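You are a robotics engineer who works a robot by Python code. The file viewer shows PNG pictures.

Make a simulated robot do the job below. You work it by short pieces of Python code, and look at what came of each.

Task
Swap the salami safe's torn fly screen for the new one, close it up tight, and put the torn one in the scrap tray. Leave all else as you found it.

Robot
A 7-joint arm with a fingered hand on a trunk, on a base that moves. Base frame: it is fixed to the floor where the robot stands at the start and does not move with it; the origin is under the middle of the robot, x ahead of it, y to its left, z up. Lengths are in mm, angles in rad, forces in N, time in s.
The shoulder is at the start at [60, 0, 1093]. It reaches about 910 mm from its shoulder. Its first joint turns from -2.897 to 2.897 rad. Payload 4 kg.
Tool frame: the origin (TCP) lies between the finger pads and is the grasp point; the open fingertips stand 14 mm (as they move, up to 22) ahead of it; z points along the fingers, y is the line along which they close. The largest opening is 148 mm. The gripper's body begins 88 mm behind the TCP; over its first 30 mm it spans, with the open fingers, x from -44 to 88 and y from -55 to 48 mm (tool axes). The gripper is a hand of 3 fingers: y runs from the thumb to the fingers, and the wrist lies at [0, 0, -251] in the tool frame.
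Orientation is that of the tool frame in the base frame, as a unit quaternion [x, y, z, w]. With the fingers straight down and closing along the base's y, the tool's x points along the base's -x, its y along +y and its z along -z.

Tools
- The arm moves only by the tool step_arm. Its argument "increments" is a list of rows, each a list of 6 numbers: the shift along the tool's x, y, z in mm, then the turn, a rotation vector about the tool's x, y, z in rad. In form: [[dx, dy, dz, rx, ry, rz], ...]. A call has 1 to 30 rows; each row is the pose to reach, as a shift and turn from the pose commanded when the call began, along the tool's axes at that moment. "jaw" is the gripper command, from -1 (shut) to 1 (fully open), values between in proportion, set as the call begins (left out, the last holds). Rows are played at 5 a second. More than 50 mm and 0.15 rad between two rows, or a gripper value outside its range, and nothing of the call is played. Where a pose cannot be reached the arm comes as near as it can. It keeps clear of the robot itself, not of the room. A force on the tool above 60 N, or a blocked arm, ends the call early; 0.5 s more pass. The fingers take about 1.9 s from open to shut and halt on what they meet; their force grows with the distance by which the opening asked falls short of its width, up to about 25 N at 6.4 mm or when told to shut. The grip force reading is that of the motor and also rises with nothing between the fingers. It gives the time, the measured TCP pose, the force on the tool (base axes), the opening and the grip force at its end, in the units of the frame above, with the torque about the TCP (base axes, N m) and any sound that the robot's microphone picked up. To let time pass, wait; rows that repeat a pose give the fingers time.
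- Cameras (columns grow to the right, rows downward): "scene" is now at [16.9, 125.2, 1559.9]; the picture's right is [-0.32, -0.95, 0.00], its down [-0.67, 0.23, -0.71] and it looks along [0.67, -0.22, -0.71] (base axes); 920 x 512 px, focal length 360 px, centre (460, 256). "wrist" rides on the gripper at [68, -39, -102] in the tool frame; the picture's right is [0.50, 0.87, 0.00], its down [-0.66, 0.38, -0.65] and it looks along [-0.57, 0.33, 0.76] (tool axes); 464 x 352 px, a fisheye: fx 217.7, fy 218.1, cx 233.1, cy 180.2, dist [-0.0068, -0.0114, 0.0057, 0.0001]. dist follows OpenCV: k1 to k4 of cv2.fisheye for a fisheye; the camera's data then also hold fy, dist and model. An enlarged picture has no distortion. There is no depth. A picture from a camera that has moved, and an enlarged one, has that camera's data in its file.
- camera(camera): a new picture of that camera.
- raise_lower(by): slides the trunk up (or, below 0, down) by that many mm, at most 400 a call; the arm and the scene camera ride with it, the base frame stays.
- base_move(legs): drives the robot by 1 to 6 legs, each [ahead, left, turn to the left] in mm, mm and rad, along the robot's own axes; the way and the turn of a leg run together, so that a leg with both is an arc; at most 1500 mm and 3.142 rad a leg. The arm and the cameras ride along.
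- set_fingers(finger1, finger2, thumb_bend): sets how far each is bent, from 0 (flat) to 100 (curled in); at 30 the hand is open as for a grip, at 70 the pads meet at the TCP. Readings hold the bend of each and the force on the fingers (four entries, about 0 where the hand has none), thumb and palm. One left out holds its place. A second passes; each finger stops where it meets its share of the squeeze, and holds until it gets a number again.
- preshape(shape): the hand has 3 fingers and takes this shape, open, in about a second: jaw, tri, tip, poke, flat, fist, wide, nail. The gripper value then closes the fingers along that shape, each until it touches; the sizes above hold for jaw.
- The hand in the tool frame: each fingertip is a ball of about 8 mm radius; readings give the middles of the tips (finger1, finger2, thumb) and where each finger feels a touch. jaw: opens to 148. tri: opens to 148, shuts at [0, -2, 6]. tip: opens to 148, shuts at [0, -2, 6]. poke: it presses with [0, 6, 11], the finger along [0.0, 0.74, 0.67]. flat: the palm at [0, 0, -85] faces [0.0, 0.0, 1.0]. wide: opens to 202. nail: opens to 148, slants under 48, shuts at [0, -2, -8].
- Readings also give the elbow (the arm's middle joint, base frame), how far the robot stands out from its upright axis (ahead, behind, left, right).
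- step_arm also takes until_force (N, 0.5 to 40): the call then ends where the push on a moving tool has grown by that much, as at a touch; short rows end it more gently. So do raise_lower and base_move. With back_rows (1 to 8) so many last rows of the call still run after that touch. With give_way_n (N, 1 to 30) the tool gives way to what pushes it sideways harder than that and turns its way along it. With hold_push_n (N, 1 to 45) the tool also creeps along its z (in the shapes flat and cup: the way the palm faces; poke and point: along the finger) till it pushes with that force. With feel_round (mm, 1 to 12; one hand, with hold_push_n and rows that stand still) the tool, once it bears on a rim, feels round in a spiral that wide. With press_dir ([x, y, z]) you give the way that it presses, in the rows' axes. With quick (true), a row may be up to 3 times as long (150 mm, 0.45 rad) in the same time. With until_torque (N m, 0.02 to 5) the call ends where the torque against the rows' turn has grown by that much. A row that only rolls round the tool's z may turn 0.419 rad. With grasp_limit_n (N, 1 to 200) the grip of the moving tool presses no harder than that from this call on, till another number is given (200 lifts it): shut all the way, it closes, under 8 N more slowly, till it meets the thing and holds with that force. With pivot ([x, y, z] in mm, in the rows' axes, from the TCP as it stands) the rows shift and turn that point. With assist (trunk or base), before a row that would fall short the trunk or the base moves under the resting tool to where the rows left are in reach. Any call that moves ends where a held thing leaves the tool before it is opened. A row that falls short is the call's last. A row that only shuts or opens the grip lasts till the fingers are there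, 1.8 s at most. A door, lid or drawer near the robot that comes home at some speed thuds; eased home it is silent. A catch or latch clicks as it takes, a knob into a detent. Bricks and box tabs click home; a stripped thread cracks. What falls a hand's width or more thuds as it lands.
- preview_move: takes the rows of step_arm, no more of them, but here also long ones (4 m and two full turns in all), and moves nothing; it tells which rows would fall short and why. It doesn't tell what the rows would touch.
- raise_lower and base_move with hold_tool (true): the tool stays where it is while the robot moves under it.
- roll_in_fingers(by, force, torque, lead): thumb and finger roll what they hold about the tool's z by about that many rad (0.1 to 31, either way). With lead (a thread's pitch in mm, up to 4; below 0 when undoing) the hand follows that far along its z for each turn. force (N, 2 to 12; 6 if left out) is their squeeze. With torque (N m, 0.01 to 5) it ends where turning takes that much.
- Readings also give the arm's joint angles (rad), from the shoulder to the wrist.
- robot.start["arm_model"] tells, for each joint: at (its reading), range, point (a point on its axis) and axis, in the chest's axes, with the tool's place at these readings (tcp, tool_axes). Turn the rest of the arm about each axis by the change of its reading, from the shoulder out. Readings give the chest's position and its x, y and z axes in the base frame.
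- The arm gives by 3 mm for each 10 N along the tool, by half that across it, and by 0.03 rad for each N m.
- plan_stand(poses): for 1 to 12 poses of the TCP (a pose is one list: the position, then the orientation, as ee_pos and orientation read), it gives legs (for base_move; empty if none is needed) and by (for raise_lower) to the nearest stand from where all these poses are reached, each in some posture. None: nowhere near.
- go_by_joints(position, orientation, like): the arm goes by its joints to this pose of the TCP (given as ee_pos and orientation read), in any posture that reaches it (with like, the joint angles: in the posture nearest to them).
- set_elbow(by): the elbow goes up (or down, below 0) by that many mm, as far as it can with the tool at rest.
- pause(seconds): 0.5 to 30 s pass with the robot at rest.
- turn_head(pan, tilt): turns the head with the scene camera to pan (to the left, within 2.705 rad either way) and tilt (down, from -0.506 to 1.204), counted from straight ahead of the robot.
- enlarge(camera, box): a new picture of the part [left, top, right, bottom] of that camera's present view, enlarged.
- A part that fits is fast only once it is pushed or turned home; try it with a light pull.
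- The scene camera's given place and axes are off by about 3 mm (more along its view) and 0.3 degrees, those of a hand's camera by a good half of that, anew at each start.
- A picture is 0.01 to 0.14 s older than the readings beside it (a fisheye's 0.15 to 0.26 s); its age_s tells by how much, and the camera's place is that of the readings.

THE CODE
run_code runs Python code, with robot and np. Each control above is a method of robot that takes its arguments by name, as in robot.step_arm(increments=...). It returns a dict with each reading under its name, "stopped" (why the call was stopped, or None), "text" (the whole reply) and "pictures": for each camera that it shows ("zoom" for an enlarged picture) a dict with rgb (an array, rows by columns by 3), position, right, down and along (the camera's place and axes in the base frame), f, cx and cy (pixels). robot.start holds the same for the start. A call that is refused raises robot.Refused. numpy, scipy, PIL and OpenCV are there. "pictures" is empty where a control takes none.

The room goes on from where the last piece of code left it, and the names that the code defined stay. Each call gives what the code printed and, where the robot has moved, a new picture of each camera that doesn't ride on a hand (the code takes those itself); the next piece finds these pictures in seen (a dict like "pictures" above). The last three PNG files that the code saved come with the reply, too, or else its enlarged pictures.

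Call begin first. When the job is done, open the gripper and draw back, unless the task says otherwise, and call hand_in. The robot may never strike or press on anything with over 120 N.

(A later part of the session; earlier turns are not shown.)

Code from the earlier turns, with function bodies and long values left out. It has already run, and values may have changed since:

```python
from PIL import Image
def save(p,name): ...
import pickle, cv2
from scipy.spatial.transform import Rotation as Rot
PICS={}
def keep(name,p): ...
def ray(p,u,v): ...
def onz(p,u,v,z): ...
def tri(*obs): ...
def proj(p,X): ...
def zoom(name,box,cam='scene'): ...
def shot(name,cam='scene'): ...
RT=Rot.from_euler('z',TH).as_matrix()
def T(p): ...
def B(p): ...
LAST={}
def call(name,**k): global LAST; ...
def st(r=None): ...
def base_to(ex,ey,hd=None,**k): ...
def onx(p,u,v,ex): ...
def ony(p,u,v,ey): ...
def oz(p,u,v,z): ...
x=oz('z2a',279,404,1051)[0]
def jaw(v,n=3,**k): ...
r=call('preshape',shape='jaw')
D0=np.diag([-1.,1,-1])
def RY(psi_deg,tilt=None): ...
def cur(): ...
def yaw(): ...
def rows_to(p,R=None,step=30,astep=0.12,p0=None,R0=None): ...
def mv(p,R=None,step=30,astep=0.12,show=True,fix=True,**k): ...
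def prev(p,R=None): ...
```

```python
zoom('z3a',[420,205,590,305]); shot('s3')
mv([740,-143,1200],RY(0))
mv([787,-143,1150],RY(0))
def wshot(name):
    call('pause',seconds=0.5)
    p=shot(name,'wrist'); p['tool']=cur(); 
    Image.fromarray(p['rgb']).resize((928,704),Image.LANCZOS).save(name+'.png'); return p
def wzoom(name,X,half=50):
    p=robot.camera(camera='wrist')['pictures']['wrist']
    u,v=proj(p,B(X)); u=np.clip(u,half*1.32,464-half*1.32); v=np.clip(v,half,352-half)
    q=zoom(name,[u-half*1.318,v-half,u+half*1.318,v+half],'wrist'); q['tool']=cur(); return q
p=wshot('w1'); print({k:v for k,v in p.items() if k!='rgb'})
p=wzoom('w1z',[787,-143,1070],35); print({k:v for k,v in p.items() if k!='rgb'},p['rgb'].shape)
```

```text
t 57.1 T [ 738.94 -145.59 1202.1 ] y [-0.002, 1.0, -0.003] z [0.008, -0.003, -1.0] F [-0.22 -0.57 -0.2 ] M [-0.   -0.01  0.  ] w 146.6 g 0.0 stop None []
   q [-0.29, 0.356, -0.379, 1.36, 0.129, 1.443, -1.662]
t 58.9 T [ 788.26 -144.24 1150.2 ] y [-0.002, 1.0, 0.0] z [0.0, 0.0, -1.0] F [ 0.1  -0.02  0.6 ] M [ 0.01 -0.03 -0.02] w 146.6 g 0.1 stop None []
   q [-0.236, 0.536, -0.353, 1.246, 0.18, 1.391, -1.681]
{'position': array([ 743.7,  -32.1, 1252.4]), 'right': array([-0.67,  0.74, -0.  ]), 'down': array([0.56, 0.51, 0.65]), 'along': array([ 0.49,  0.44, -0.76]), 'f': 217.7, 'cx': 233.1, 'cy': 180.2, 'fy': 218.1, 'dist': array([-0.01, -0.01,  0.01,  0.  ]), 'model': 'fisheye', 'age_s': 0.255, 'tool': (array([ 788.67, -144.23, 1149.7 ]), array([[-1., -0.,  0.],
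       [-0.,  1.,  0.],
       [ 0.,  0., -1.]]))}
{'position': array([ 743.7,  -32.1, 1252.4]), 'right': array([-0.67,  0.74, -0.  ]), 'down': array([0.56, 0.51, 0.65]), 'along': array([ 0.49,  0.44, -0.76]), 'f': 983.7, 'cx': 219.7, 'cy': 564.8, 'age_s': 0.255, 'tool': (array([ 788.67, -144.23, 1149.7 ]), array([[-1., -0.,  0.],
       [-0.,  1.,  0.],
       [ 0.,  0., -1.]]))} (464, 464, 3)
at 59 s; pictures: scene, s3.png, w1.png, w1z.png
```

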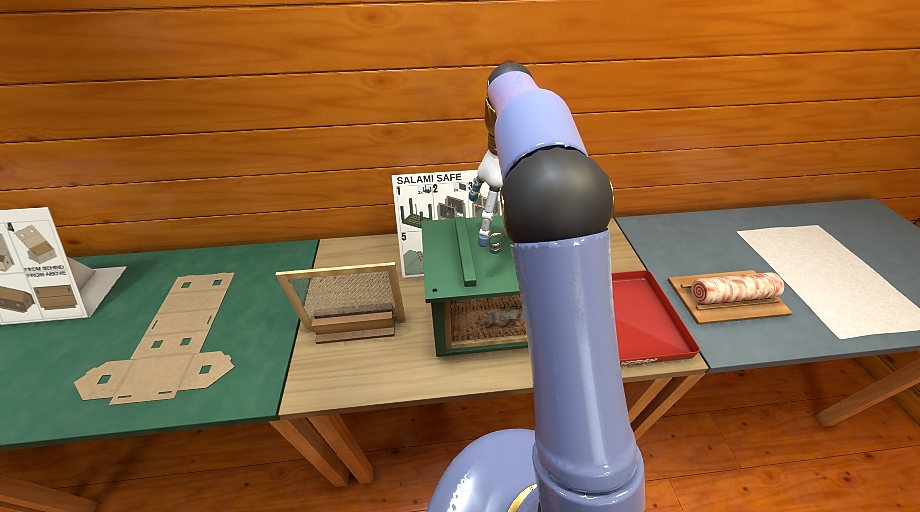

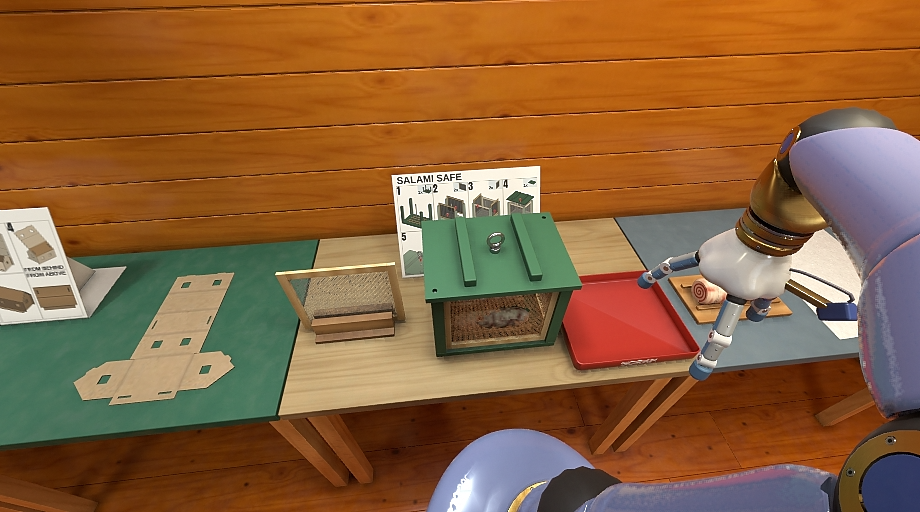

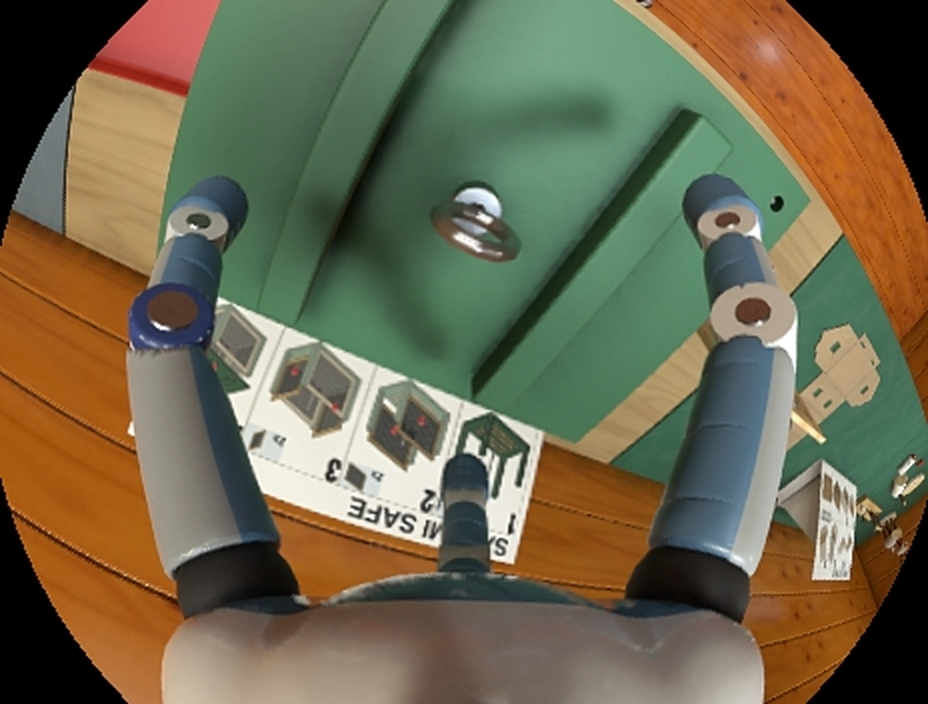

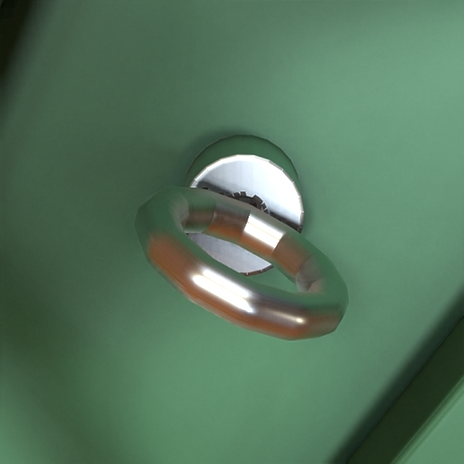

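```python
def wzoom(name,X,half=40):
    p=robot.camera(camera='wrist')['pictures']['wrist']
    u,v=proj(p,B(X))
    if not(0<u<464 and 0<v<352): return None
    u=np.clip(u,half,464-half); v=np.clip(v,half,352-half)
    q=robot.enlarge(camera='wrist',box=[int(round(x)) for x in [u-half,v-half,u+half,v+half]])['pictures']['zoom']; q['tool']=cur(); PICS[name]=q; return q
def turn(psi,p=None,**k):
    # yaw in steps with the tool straight down; PSI is the unwrapped yaw
    global PSI
    p=cur()[0] if p is None else np.array(p,float)
    while abs(psi-PSI)>100:
        PSI+=np.sign(psi-PSI)*90; mv(p,RY(PSI),show=False,fix=False,astep=0.14)
    PSI=psi; return mv(p,RY(psi),astep=0.14,**k)
def montage(names,out,cols=3,size=None,draw=None):
    ims=[]
    for n in names:
        im=PICS[n]['rgb'].copy()
        if draw: im=draw(n,im)
        if size: im=cv2.resize(im,(size,size),interpolation=cv2.INTER_AREA)
        cv2.putText(im,n,(5,15),0,0.5,(255,255,0),1); ims.append(im)
    while len(ims)%cols: ims.append(ims[0]*0)
    Image.fromarray(np.vstack([np.hstack(ims[i:i+cols]) for i in range(0,len(ims),cols)])).save(out)
PSI=0
cn=[];hn=[]
for psi in [60,0,-60,-120,-180,-240]:
    turn(psi,[787,-143,1160]); call('pause',seconds=0.6)
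    wzoom(f'c{psi}',[787,-143,1068],32); cn.append(f'c{psi}')
    for nm,X in (('hA',[686.5,-3.5,1051]),('hB',[887.6,-283.2,1051])):
        if wzoom(f'{nm}{psi}',X,30) is not None: hn.append(f'{nm}{psi}')
montage(cn,'m1.png'); montage(hn,'m2.png',cols=4,size=300)
```

```text
t 61.8 T [ 788.44 -143.87 1157.8 ] y [-0.864, 0.503, 0.003] z [-0.002, 0.004, -1.0] F [-0.63 -0.58 -0.5 ] M [ 0.01 -0.02  0.02] w 146.6 g 0.1 stop None []
   q [-0.115, 0.517, -0.161, 1.227, 0.084, 1.405, -2.656]
t 65.0 T [ 787.72 -143.42 1160.1 ] y [0.002, 1.0, -0.004] z [-0.002, -0.004, -1.0] F [-0.48  1.12 -0.8 ] M [0.03 0.03 0.01] w 146.6 g 0.0 stop None []
   q [-0.251, 0.534, -0.377, 1.225, 0.188, 1.415, -1.681]
t 68.2 T [ 785.99 -141.93 1162.4 ] y [0.866, 0.501, -0.003] z [-0.001, -0.004, -1.0] F [-0.37  0.69 -0.6 ] M [ 0.01 -0.01  0.03] w 146.6 g 0.1 stop None []
   q [-0.384, 0.564, -0.597, 1.229, 0.304, 1.436, -0.71]
t 71.4 T [ 786.29 -142.91 1158.4 ] y [0.868, -0.497, -0.003] z [-0.003, 0.001, -1.0] F [-0.53 -0.09  0.8 ] M [ 0.    0.02 -0.02] w 146.6 g 0.0 stop None []
   q [-0.487, 0.618, -0.801, 1.23, 0.433, 1.464, 0.253]
t 74.7 T [ 788.36 -144.26 1161.3 ] y [0.002, -1.0, 0.0] z [0.004, -0.0, -1.0] F [ 0.47  0.31 -0.3 ] M [0.01 0.02 0.02] w 146.6 g 0.0 stop None []
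   q [-0.581, 0.691, -1.011, 1.227, 0.571, 1.508, 1.218]
t 77.8 T [ 787.62 -143.91 1157.9 ] y [-0.863, -0.504, 0.004] z [-0.004, -0.002, -1.0] F [-0.92 -0.01  0.8 ] M [-0.01 -0.01  0.01] w 146.6 g 0.1 stop None []
   q [-0.644, 0.787, -1.208, 1.222, 0.721, 1.578, 2.18]
at 78 s; pictures: scene, m1.png, m2.png
```

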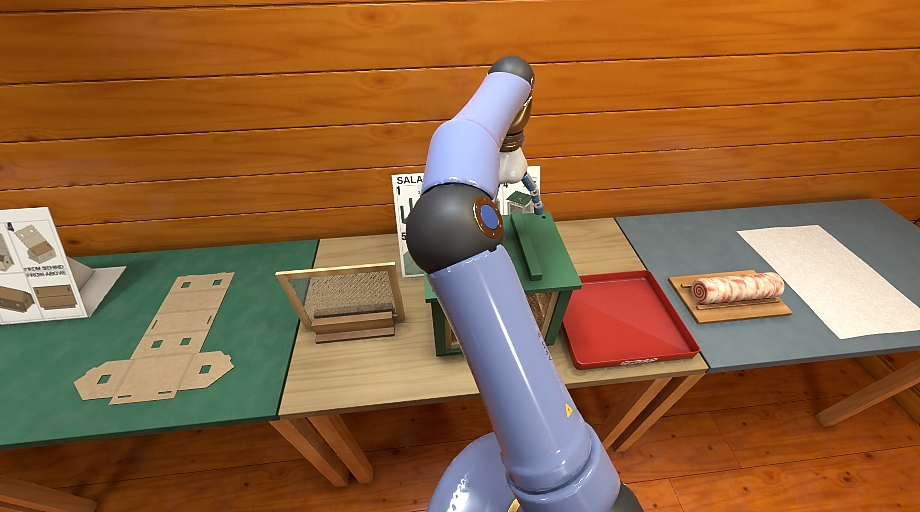

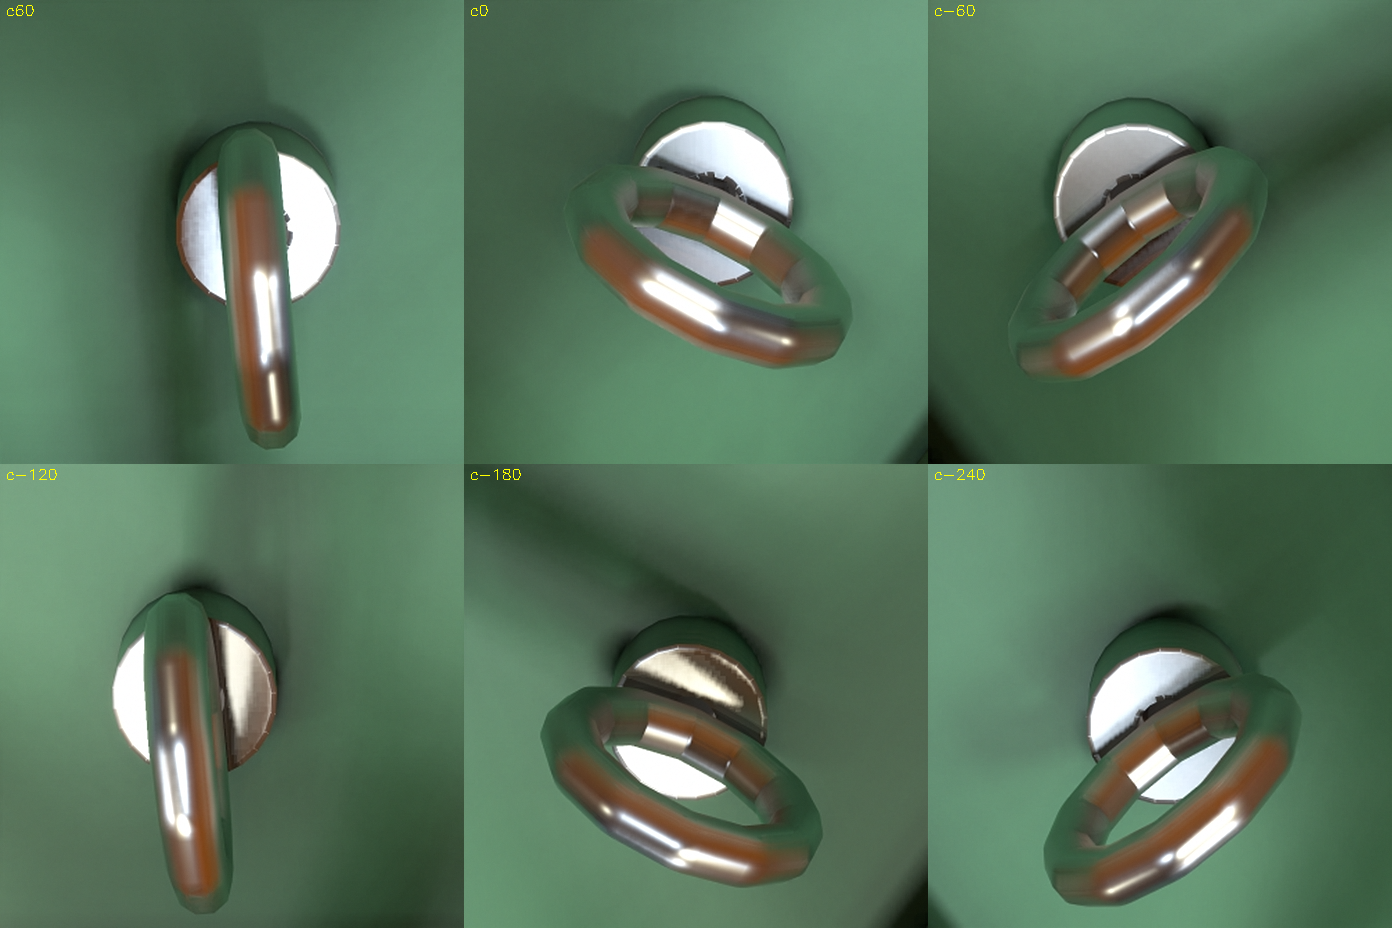

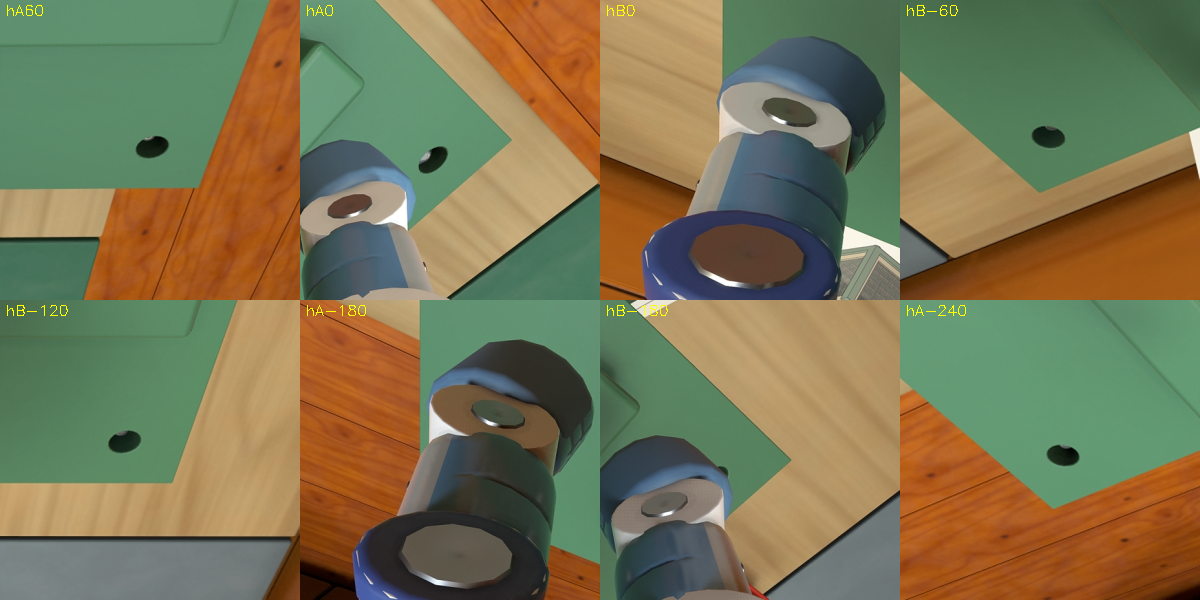

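```python
oc=[('c60',258.5,228),('c0',250,203),('c-60',207,203),('c-120',195,232),('c-180',226,258),('c-240',241,262)]
X,res=tri(*oc); print(T(X),res)
for o in oc: print(o[0],oz(*o,1065),PICS[o[0]]['tool'][0])
s=464/300
oA=[('hA60',152*s,146.5*s),('hA0',133*s,159.5*s),('hA-240',163*s,155*s)]
oB=[('hB-60',148*s,136.5*s),('hB-120',124.5*s,141*s)]
for oo in (oA,oB):
    X,res=tri(*oo); print(T(X),res,[oz(*o,1051) for o in oo])
print('ring dir',oz('c60',250,135,1085),oz('c60',276,445,1095),oz('c0',102,205,1087),oz('c0',387,320,1087))
r=call('pause',seconds=1);st();r=call('pause',seconds=1);st()
```

```text
[ 782.27 -142.98 1062.37] [1.1, 0.8, 0.9, 1.0, 1.1, 1.2]
c60 [ 783.45 -144.25 1065.  ] [ 788.22 -143.93 1157.9 ]
c0 [ 780.84 -143.06 1065.  ] [ 787.66 -143.2  1160.2 ]
c-60 [ 781.24 -143.33 1065.  ] [ 785.94 -142.13 1162.3 ]
c-120 [ 781.29 -141.87 1065.  ] [ 786.23 -142.7  1158.4 ]
c-180 [ 784.18 -143.15 1065.  ] [ 788.24 -144.34 1161.4 ]
c-240 [ 783.02 -142.27 1065.  ] [ 787.5  -143.98 1158.  ]
[ 681.11   -1.82 1049.83] [0.9, 0.7, 0.8] [array([ 682.64,   -3.28, 1051.  ]), array([ 680.95,   -3.59, 1051.  ]), array([ 681.21,   -1.9 , 1051.  ])]
[ 881.88 -281.8  1052.43] [0.4, 0.4] [array([ 883.38, -283.52, 1051.  ]), array([ 882.24, -282.69, 1051.  ])]
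ring dir [ 785.04 -163.95 1085.  ] [ 781.45 -126.31 1095.  ] [ 783.6  -163.67 1087.  ] [ 778.25 -123.55 1087.  ]
t 79.4 T [ 787.5  -143.98 1158.  ] y [-0.863, -0.504, 0.004] z [-0.004, -0.002, -1.0] F [ 0.06 -0.22 -0.1 ] M [ 0.    0.   -0.01] w 146.6 g 0.0 stop None []
t 80.4 T [ 787.5  -143.98 1158.  ] y [-0.863, -0.504, 0.004] z [-0.004, -0.002, -1.0] F [0.02 0.61 0.  ] M [ 0.02 -0.02  0.03] w 146.6 g 0.0 stop None []
at 80 s; pictures: scene
```

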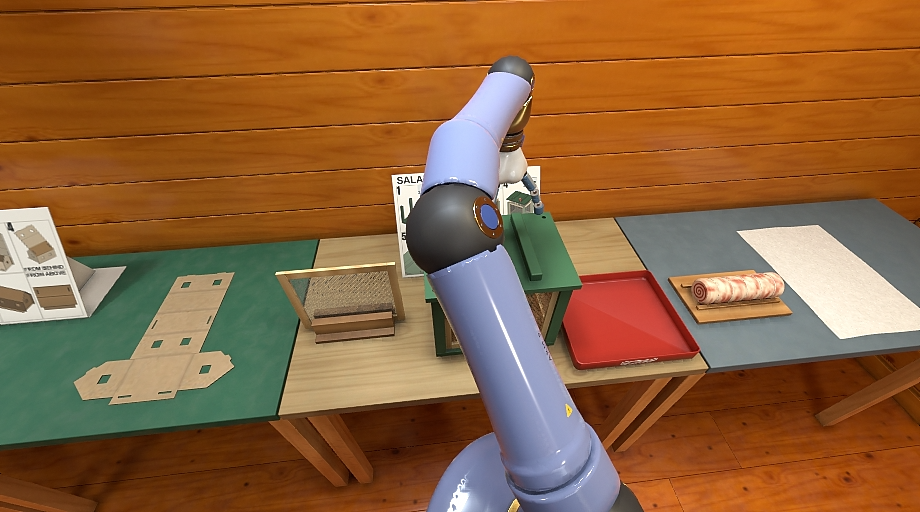

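```python
CMD=None
def sync():
    global CMD
    CMD=cur()
def mv(p=None,R=None,step=30,astep=0.12,show=True,hold=0,**k):
    global CMD
    p=CMD[0] if p is None else np.array(p,float); R=CMD[1] if R is None else R
    for it in range(20):
        rows=rows_to(p,R,step,astep,*CMD)
        done=len(rows)+hold<=30
        use=rows+[rows[-1]]*hold if done else rows[:min(30,len(rows)-1)]
        r=call('step_arm',increments=use,**k); k.pop('jaw',None)
        if r['stopped']: sync(); break
        l=np.array(use[-1]); CMD=(CMD[0]+CMD[1]@l[:3],CMD[1]@Rot.from_rotvec(l[3:]).as_matrix())
        if done: break
    if show: st(); print('   q',r['joint angles'],'err',cur()[0]-CMD[0],np.degrees(Rot.from_matrix(cur()[1]@CMD[1].T).as_rotvec()))
    return r
def turn(psi,p=None,**k):
    global PSI
    p=CMD[0] if p is None else np.array(p,float)
    k.setdefault('astep',0.14)
    while abs(psi-PSI)>170:
        PSI+=np.sign(psi-PSI)*120; mv(p,RY(PSI),**{**k,'show':False})
    PSI=psi; return mv(p,RY(psi),**k)
sync()
jaw(-0.5,6); print(LAST['width'],LAST['fingertips'])
turn(-240,[782.3,-143,1150])
p=wshot('w2')
q=zoom('w2z',[90,70,250,230],'wrist'); q['tool']=cur()
Image.fromarray(q['rgb']).resize((928,928),Image.LANCZOS).save('w2z.png')
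```

```text
36.6 [[22.6, 13.2, 5.8], [-23.3, 12.6, 6.2], [-0.3, -27.4, 5.4]]
t 84.5 T [ 783.61 -142.56 1151.8 ] y [-0.863, -0.504, -0.01] z [0.007, 0.007, -1.0] F [ 0.04 -0.31  0.  ] M [ 0.    0.01 -0.01] w 36.6 g 0.0 stop None []
   q [-0.672, 0.771, -1.213, 1.283, 0.721, 1.536, 2.164] err [1.31 0.44 1.8 ] [ 0.4  -0.43  0.3 ]
at 85 s; pictures: scene, w2.png, w2z.png
```

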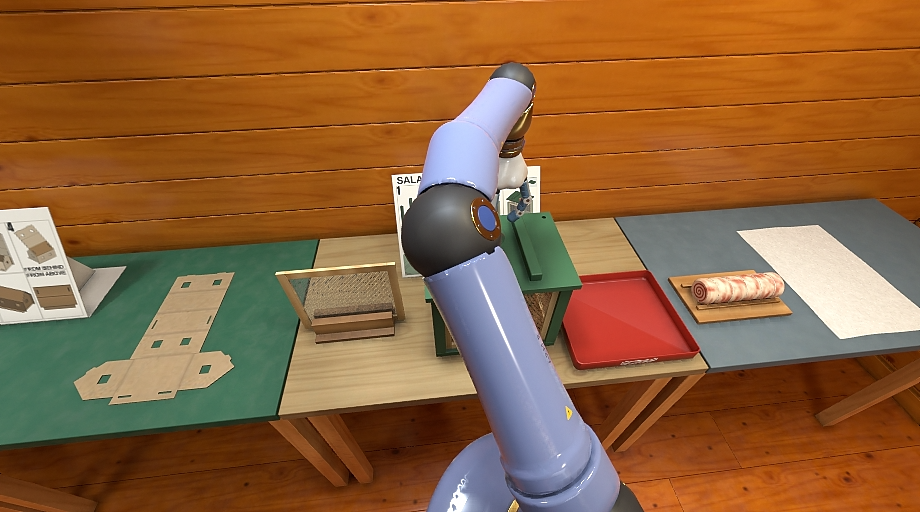

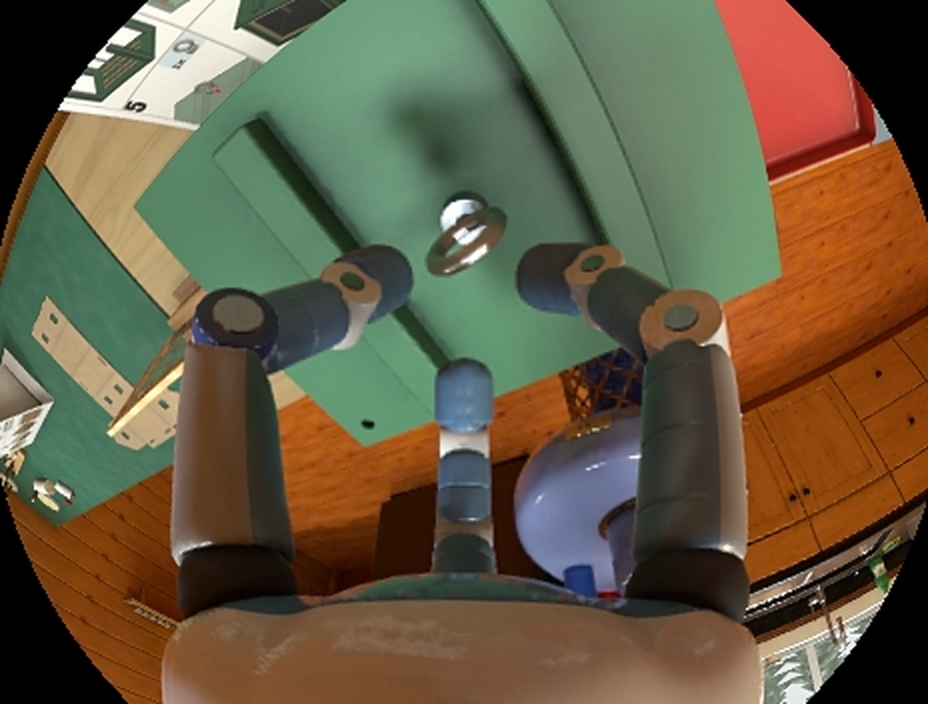

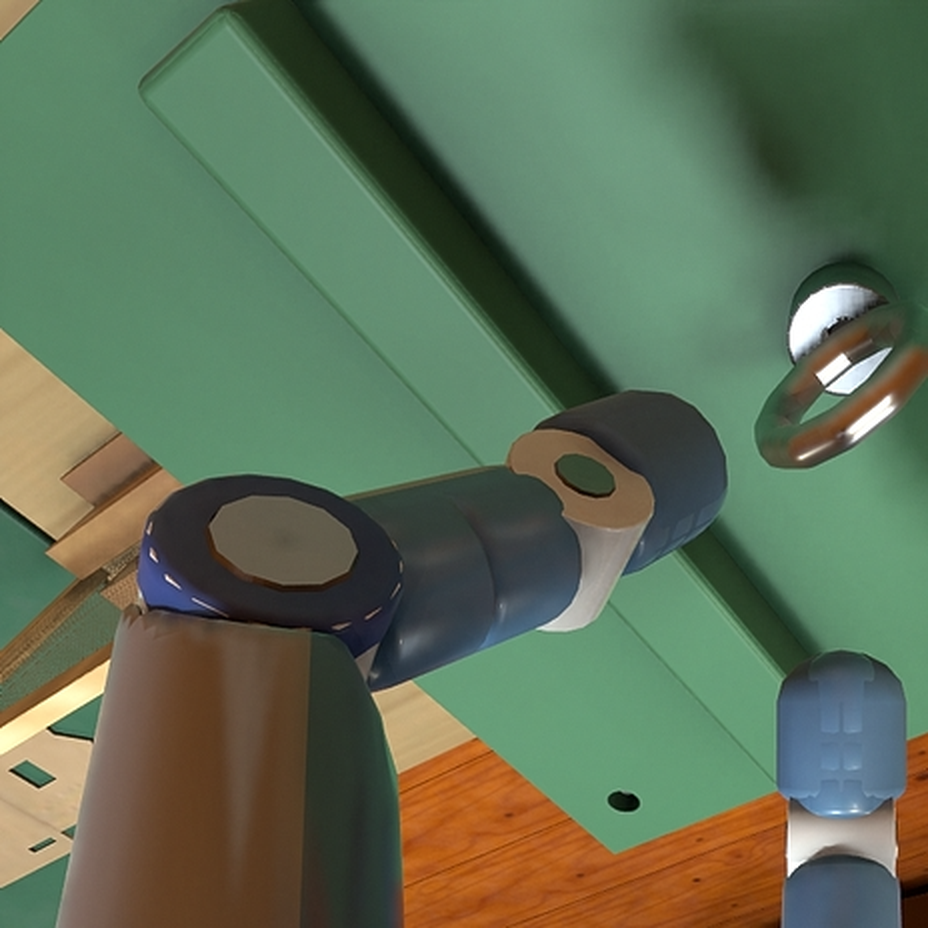

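```python
def toolray(n,u,v):
    p=PICS[n]; o,d=ray(p,u,v); P,R=p['tool']; return R.T@(T(o)-P), R.T@T(d)
def ontool(n,u,v,ax,val):
    o,d=toolray(n,u,v); return o+d*(val-o[ax])/d[ax]
for x in (8,10): print(ontool('w2z',586/2,475/2,0,x),ontool('w2z',283/2,541/2,0,x))
print('outer',ontool('w2z',535/2,428/2,0,0),ontool('w2z',640/2,390/2,0,0),ontool('w2z',727/2,470/2,0,0),ontool('w2z',350/2,495/2,0,0))
for i in range(4):
    r=call('step_arm',increments=[[0]*6]*2); print(cur()[0]-CMD[0],np.degrees(Rot.from_matrix(cur()[1]@CMD[1].T).as_rotvec()))
```

```text
[  8.   -35.11 -12.27] [  8.   -54.47 -38.98]
[ 10.   -35.18 -15.31] [ 10.   -53.9  -41.12]
outer [  0.   -42.33   4.61] [  0.   -32.26  25.55] [  0.   -17.66  15.88] [  0.   -54.57 -20.85]
[1.21 0.46 1.8 ] [ 0.3  -0.36  0.3 ]
[1.21 0.46 1.8 ] [ 0.3  -0.36  0.3 ]
[1.21 0.46 1.8 ] [ 0.3  -0.36  0.3 ]
[1.21 0.46 1.8 ] [ 0.3  -0.36  0.3 ]
at 87 s; pictures: scene
```

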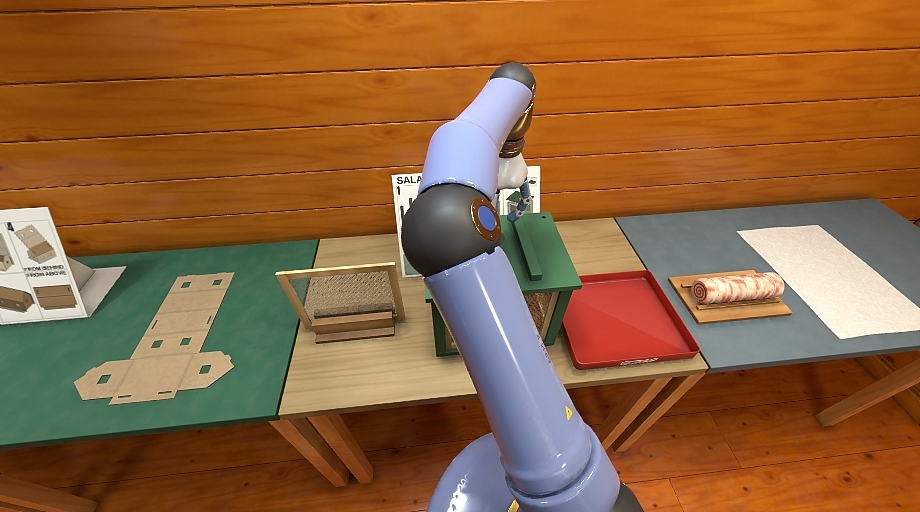

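```python
def calib(n=6,amp=3):
    global CMD
    p0=CMD[0].copy(); E=[]
    for i in range(n):
        d=np.array([[1,0,1],[-1,0,0],[0,1,1],[0,-1,0],[1,1,1],[0,0,0]][i%6])*amp
        mv(p0+d,show=False,hold=1); a,b=cur(); E.append(np.r_[a-CMD[0],Rot.from_matrix(b@CMD[1].T).as_rotvec()])
    E=np.array(E); m=E.mean(0); print('calib mean',m[:3],np.degrees(m[3:]),'sd',E.std(0)[:3],np.degrees(E.std(0)[3:]))
    R0=CMD[1]
    CMD=(CMD[0]+m[:3],Rot.from_rotvec(m[3:]).as_matrix()@CMD[1])
    mv(p0,R0,show=False)
NUT=np.array([782.3,-143.0])
turn(-263,[*NUT,1135],jaw=-0.28)
calib()
mv([*NUT,1085],step=10)
p=wshot('w3')
r=mv([*NUT,1061],step=1.5,until_force=3); print(r['text'])
```

```text
t 88.1 T [ 783.75 -144.32 1135.9 ] y [-0.993, -0.119, -0.009] z [0.009, 0.005, -1.0] F [-0.55 -0.19  0.1 ] M [0.   0.01 0.  ] w 52.7 g 0.1 stop None []
   q [-0.705, 0.836, -1.295, 1.321, 0.805, 1.536, 2.52] err [ 1.45 -1.32  0.9 ] [ 0.3  -0.5  -0.16]
calib mean [ 0.58 -0.84  1.45] [ 0.29 -0.49 -0.06] sd [0.6  0.83 0.52] [0.03 0.03 0.04]
t 94.3 T [ 781.55 -142.64 1083.3 ] y [-0.993, -0.122, 0.0] z [-0.0, -0.003, -1.0] F [-0.43  0.4   0.7 ] M [ 0.01 -0.03  0.01] w 52.7 g 0.1 stop None []
   q [-0.721, 0.88, -1.248, 1.421, 0.829, 1.422, 2.491] err [-0.75  0.36 -1.7 ] [-0.16  0.01  0.  ]
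t 98.0 T [ 781.22 -141.75 1068.9 ] y [-0.993, -0.122, 0.0] z [-0.0, -0.003, -1.0] F [ 0.29 -0.57  0.6 ] M [-0.02  0.04  0.  ] w 52.7 g 0.2 stop stopped in row 14: the force on the tool changed by as much as was asked; the commanded pose now lies on the row's line, as far along as the tool got []
   q [-0.723, 0.894, -1.232, 1.449, 0.84, 1.389, 2.478] err [0. 0. 0.] [0. 0. 0.]
time: 98.0
ee_pos: [793.7, 21.0, 1068.9]
orientation: [0.813, -0.582, 0.001, 0.001]
wrist_force: [0.4, -0.5, 0.6]
wrist_torque: [-0.03, 0.03, 0.0]
width: 52.7
grasp_force: 0.2
shape: jaw
bend: [56.0, 56.0, 56.0]
finger forces: [1.1, 0.0, 0.1, 0.1, 0.0, 0.0]
fingertips: [[30.0, 16.9, 6.2], [-29.6, 16.7, 5.8], [0.4, -34.5, 6.2]]
touch: [[28.4, 16.9, 15.4], -, -]
joint angles: [-0.723, 0.894, -1.232, 1.449, 0.84, 1.389, 2.478]
elbow: [481.2, 98.8, 1352.4]
joints allow a turn about the tool's z of: [0.698, -6.109]
trunk travel left (down, up): [-588.0, 2.0]
robot x, y, heading: [231.0, -106.9, 0.199]
stands out: [650.0, 308.0, 327.0, 288.0]
chest position: [231.4, -103.7, 1152.1]
chest axes: [[0.9799, 0.1997, -0.0001], [-0.1997, 0.9799, -0.0001], [0.0, 0.0001, 1.0]]
head pan, tilt: [-0.099, 0.798]
stopped in row 14: the force on the tool changed by as much as was asked; the commanded pose now lies on the row's line, as far along as the tool got
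at 98 s; pictures: scene, w3.png
```

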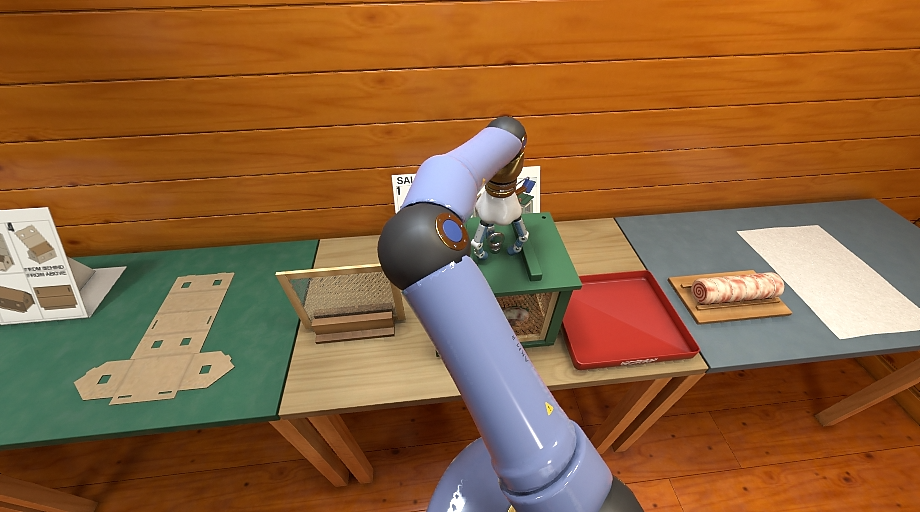

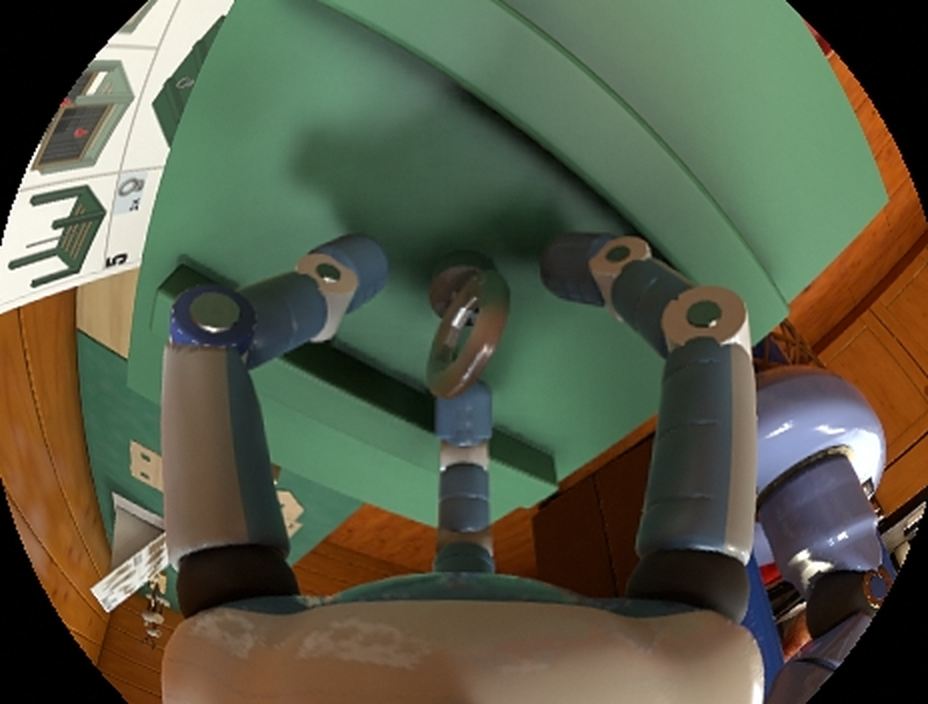

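```python
def mv(p=None,R=None,step=30,astep=0.12,show=True,hold=0,**k):
    global CMD
    p=CMD[0] if p is None else np.array(p,float); R=CMD[1] if R is None else R
    for it in range(20):
        rows=rows_to(p,R,step,astep,*CMD)
        done=len(rows)+hold<=30
        use=rows+[rows[-1]]*hold if done else rows[:min(30,len(rows)-1)]
        r=call('step_arm',increments=use,**k); k.pop('jaw',None)
        l=np.array(use[-1])
        if r['stopped']:
            if "on the row's line" in r['stopped'] and np.linalg.norm(l[3:])<0.01:
                d=CMD[1]@l[:3]; s=(cur()[0]-CMD[0])@d/(d@d); CMD=(CMD[0]+s*d,CMD[1])
            else: sync()
            break
        CMD=(CMD[0]+CMD[1]@l[:3],CMD[1]@Rot.from_rotvec(l[3:]).as_matrix())
        if done: break
    if show: st(); print('   q',r['joint angles'],'err',cur()[0]-CMD[0],np.degrees(Rot.from_matrix(cur()[1]@CMD[1].T).as_rotvec()))
    return r
def fing():
    print('   tips',LAST['fingertips'],'ff',LAST['finger forces'],'touch',LAST.get('touch'))
CMD=(np.array([*NUT,1068.9]),RY(-263))
mv([*NUT,1070])
jaw(-1,10,grasp_limit_n=6); st(); fing()
p=wshot('w4'); st(); fing()
zoom('z4',[450,190,550,270])
```

```text
t 98.4 T [ 782.73 -142.37 1069.9 ] y [-0.993, -0.122, 0.0] z [-0.0, -0.003, -1.0] F [-0.62  0.95 -0.5 ] M [-0.03  0.03 -0.03] w 52.7 g 0.0 stop None []
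   q [-0.719, 0.894, -1.232, 1.443, 0.84, 1.393, 2.482] err [ 0.43  0.63 -0.1 ] [-0.16  0.01  0.  ]
t 101.8 T [ 782.94 -142.83 1070.  ] y [-0.993, -0.122, 0.0] z [-0.0, -0.003, -1.0] F [ 1.44 -1.42  0.7 ] M [-0.02  0.01  0.03] w 17.5 g 4.3 stop None []
   tips [[14.7, 8.4, 7.4], [-16.5, 9.4, 5.1], [0.1, -17.3, 5.7]] ff [5.6, 2.9, 0.1, 0.1, 5.0, 0.1] touch [[8.5, 5.5, 7.3], [-10.2, 6.1, 4.6], [0.4, -11.1, 5.3]]
t 102.3 T [ 782.94 -142.83 1070.  ] y [-0.993, -0.122, 0.0] z [-0.0, -0.003, -1.0] F [ 1.22 -1.48  0.  ] M [ 0.01 -0.01  0.01] w 17.5 g 3.7 stop None []
   tips [[14.7, 8.4, 7.4], [-16.5, 9.4, 5.1], [0.1, -17.3, 5.7]] ff [5.6, 3.0, 0.1, 0.0, 5.1, 0.0] touch [[8.9, 6.3, 6.9], [-9.9, 7.4, 4.4], [0.3, -11.0, 6.5]]
at 102 s; pictures: scene, w4.png, z4.png
```

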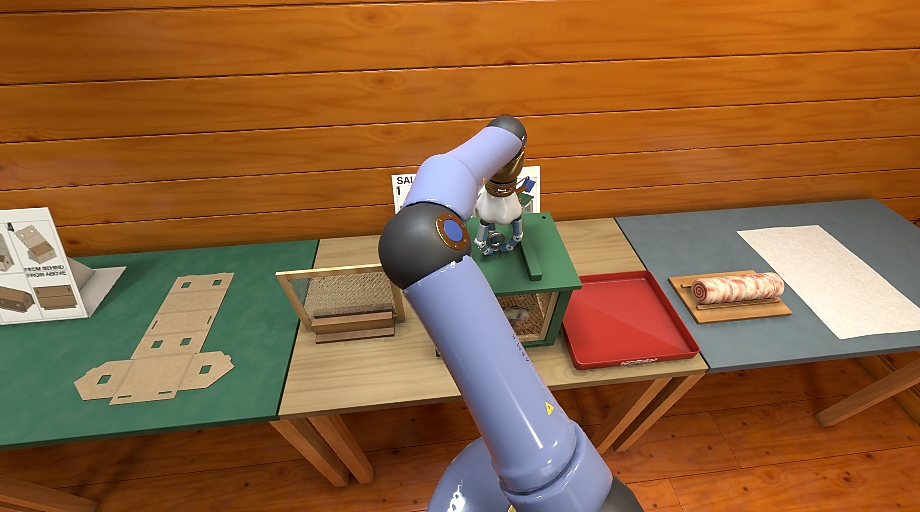

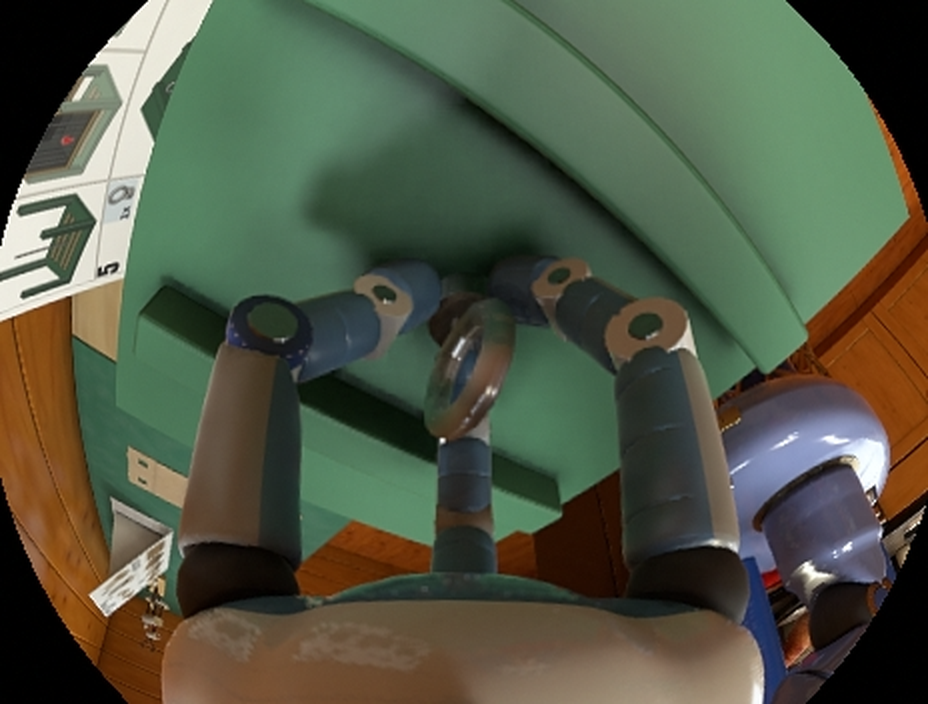

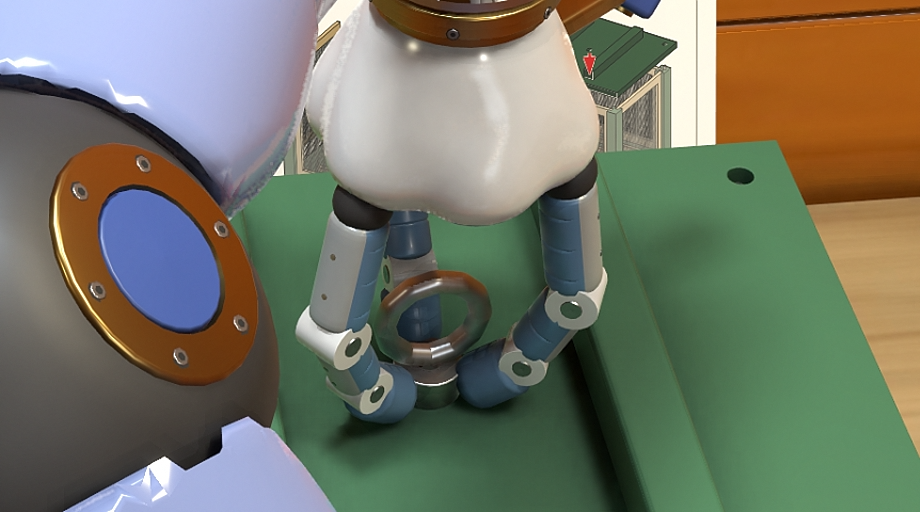

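```python
jaw(-1,5,grasp_limit_n=200); st(); fing()
for i in range(6):
    PSI+=5
    r=mv(None,RY(PSI),astep=0.03,show=False,until_torque=0.9); print(round(yaw(),1),end=' '); st(); fing()
    if r['stopped']: break
p=wshot('w5'); zoom('z5',[450,190,550,270])
```

```text
t 103.4 T [ 782.89 -144.04 1068.3 ] y [-0.993, -0.119, 0.001] z [-0.0, -0.006, -1.0] F [ 3.34 -1.11  0.1 ] M [-0.   -0.01 -0.03] w 16.5 g 25.1 stop None []
   tips [[13.1, 7.5, 5.9], [-15.3, 8.4, 5.1], [0.8, -14.7, 6.5]] ff [23.1, 21.4, 0.1, 0.1, 24.6, 0.1] touch [[9.4, 5.5, 5.9], [-10.9, 6.8, 5.3], [-0.9, -10.3, 6.0]]
101.9 t 104.3 T [ 782.99 -144.06 1068.2 ] y [-0.979, -0.206, 0.003] z [-0.003, -0.0, -1.0] F [ 1.77 -1.29 -0.5 ] M [-0.02 -0.04 -0.07] w 16.8 g 25.1 stop None []
   tips [[13.9, 6.0, 5.5], [-14.9, 9.1, 4.1], [0.8, -14.7, 6.5]] ff [22.6, 22.3, 0.1, 0.0, 22.7, 0.0] touch [[9.3, 5.5, 6.3], [-10.2, 7.4, 4.3], [-0.5, -10.9, 5.0]]
107.0 t 105.2 T [ 783.13 -143.89 1068.2 ] y [-0.956, -0.293, 0.002] z [-0.001, -0.004, -1.0] F [ 2.3  -2.22 -0.6 ] M [ 0.01 -0.02 -0.05] w 17.1 g 25.2 stop None []
   tips [[13.9, 6.0, 5.5], [-14.3, 10.1, 4.2], [0.5, -15.0, 4.4]] ff [22.6, 22.5, 0.0, 0.1, 22.6, 0.0] touch [[9.0, 4.4, 5.3], [-10.3, 7.4, 5.5], [-1.0, -11.3, 6.9]]
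112.0 t 106.0 T [ 783.06 -144.18 1068.2 ] y [-0.927, -0.374, 0.007] z [-0.005, -0.006, -1.0] F [ 5.15 -2.71 -0.1 ] M [-0.02 -0.05 -0.06] w 16.9 g 24.5 stop None []
   tips [[13.4, 7.6, 5.9], [-14.4, 8.5, 5.0], [0.0, -14.7, 5.5]] ff [22.9, 24.3, 0.1, 0.1, 25.0, 0.0] touch [[9.3, 5.3, 5.6], [-11.4, 6.8, 5.1], [-2.2, -11.0, 5.0]]
116.9 t 106.8 T [ 783.32 -143.93 1068.2 ] y [-0.892, -0.452, 0.0] z [0.002, -0.004, -1.0] F [ 2.58 -2.79  0.  ] M [-0.05 -0.05 -0.04] w 16.9 g 24.7 stop None []
   tips [[13.4, 7.6, 5.9], [-14.4, 8.5, 5.0], [0.0, -14.7, 5.5]] ff [24.0, 24.6, 0.0, 0.0, 23.6, 0.1] touch [[9.5, 4.3, 5.7], [-10.9, 7.1, 4.3], [-2.2, -11.7, 5.5]]
121.9 t 107.7 T [ 783.3  -144.03 1068.2 ] y [-0.849, -0.528, -0.002] z [0.001, 0.002, -1.0] F [ 4.26 -1.61 -0.5 ] M [-0.01 -0.02 -0.06] w 16.9 g 24.5 stop None []
   tips [[13.4, 7.6, 5.9], [-14.5, 7.6, 4.7], [0.0, -14.7, 5.5]] ff [22.9, 25.1, 0.0, 0.0, 24.5, 0.0] touch [[9.0, 5.9, 5.5], [-11.0, 7.2, 4.6], [-2.0, -10.9, 5.8]]
126.6 t 108.6 T [ 783.46 -143.75 1068.3 ] y [-0.803, -0.596, 0.001] z [0.001, -0.003, -1.0] F [ 4.4  -1.43  0.2 ] M [-0.01 -0.04 -0.04] w 16.9 g 24.8 stop None []
   tips [[13.4, 7.6, 5.9], [-14.5, 7.6, 4.7], [0.0, -14.7, 5.5]] ff [23.6, 25.1, 0.0, 0.0, 24.0, 0.1] touch [[9.5, 5.8, 5.9], [-10.4, 7.1, 5.3], [-2.0, -11.4, 5.9]]
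at 109 s; pictures: scene, w5.png, z5.png
```

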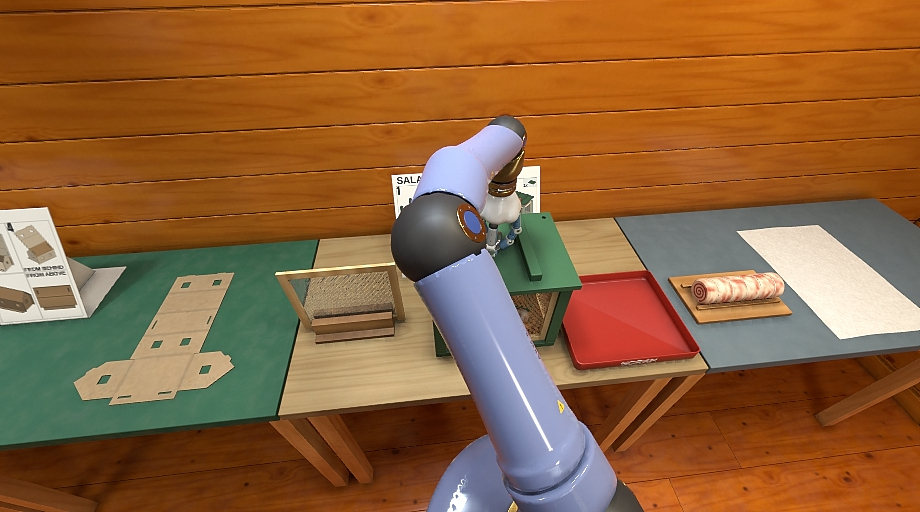

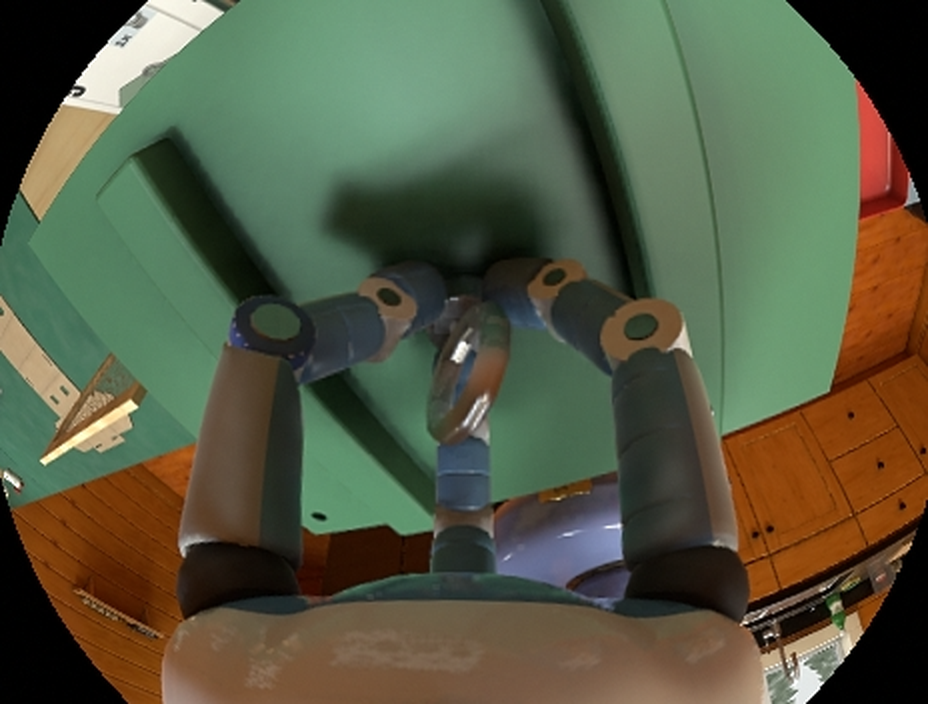

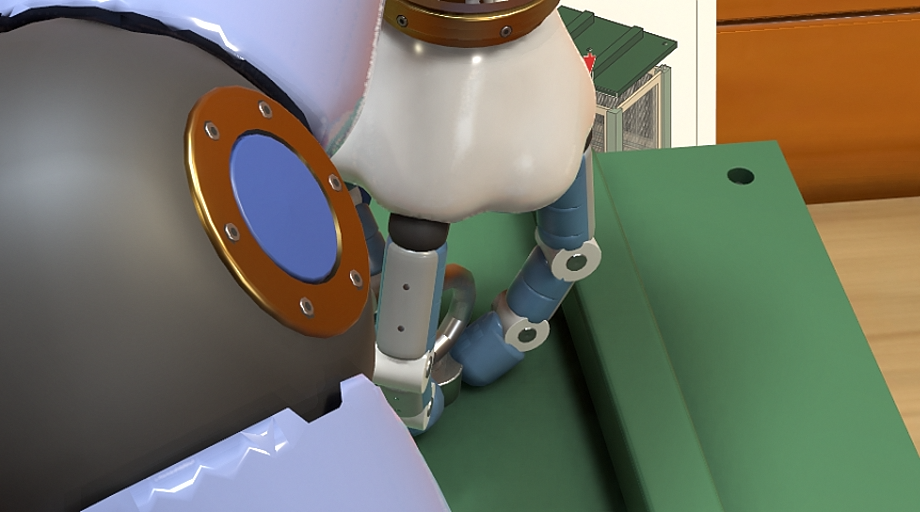

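```python
TURNED=30; LOG=[]
def spin(deg,lead=1.5,fz=-1.5,stepdeg=30,tq=0.5,verbose=True):
    global PSI,TURNED
    s=np.sign(deg)
    for i in range(int(round(abs(deg)/stepdeg))):
        F=T(LAST['wrist_force'])
        p=CMD[0]+np.array([np.clip(F[0]*0.07,-.5,.5),np.clip(F[1]*0.07,-.5,.5),s*lead*stepdeg/360+np.clip((F[2]-fz)*0.15,-.5,.5)])
        PSI+=s*stepdeg
        r=mv(p,RY(PSI),astep=0.14,show=False,hold=1,until_torque=tq)
        if r['stopped']:
            y=yaw(); d=(y-PSI+180)%360-180; PSI+=d; TURNED+=s*stepdeg+d
        else: TURNED+=s*stepdeg
        LOG.append((TURNED,*CMD[0],*cur()[0],*T(r['wrist_force']),T(r['wrist_torque'])[2]))
        if verbose: print(round(TURNED),round(PSI),'cmd',CMD[0],'at',cur()[0],'F',T(r['wrist_force']),'Mz',r['wrist_torque'][2],'w',r['width'],'q7',r['joint angles'][6],r['stopped'])
        if r['stopped']: return r
    return r
spin(270); fing()
p=wshot('w6'); zoom('z6',[450,190,550,270])
```

```text
60 -203 cmd [ 782.67 -143.18 1070.32] at [ 784.62 -141.64 1069.8 ] F [ 3.28  0.54 -0.4 ] Mz -0.03 w 16.9 q7 1.532 None
90 -173 cmd [ 782.9  -143.15 1070.61] at [ 783.97 -141.31 1069.6 ] F [4.24 3.2  0.2 ] Mz -0.04 w 16.9 q7 1.072 None
120 -143 cmd [ 783.2  -142.92 1070.99] at [ 782.96 -140.79 1069.5 ] F [ 1.16  3.13 -0.6 ] Mz -0.08 w 16.9 q7 0.592 None
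150 -113 cmd [ 783.28 -142.7  1071.25] at [ 781.71 -139.4  1069.  ] F [-7.05  3.92 -0.6 ] Mz -0.05 w 16.9 q7 0.129 None
180 -83 cmd [ 782.78 -142.43 1071.51] at [ 780.88 -140.96 1068.2 ] F [-6.2   2.11 -1.6 ] Mz -0.09 w 16.9 q7 -0.337 None
210 -53 cmd [ 782.35 -142.28 1071.62] at [ 779.72 -140.62 1071.1 ] F [-5.62 -1.48 -1.9 ] Mz -0.04 w 16.9 q7 -0.822 None
240 -23 cmd [ 781.96 -142.38 1071.68] at [ 779.88 -142.29 1070.6 ] F [-2.87 -2.98 -3.3 ] Mz -0.06 w 17.0 q7 -1.292 None
270 7 cmd [ 781.76 -142.59 1071.54] at [ 779.75 -143.9  1069.8 ] F [-2.8  -4.62  0.6 ] Mz -0.06 w 17.0 q7 -1.782 None
300 37 cmd [ 781.56 -142.92 1071.98] at [ 781.65 -144.09 1070.7 ] F [-0.21 -4.45 -1.1 ] Mz -0.03 w 17.0 q7 -2.25 None
   tips [[12.2, 8.6, 6.1], [-15.2, 9.1, 5.2], [-0.1, -15.3, 4.7]] ff [23.6, 25.8, 0.1, 0.1, 21.8, 0.1] touch [[8.4, 5.9, 6.4], [-11.1, 7.0, 4.7], [-1.7, -10.1, 4.9]]
at 120 s; pictures: scene, w6.png, z6.png
```

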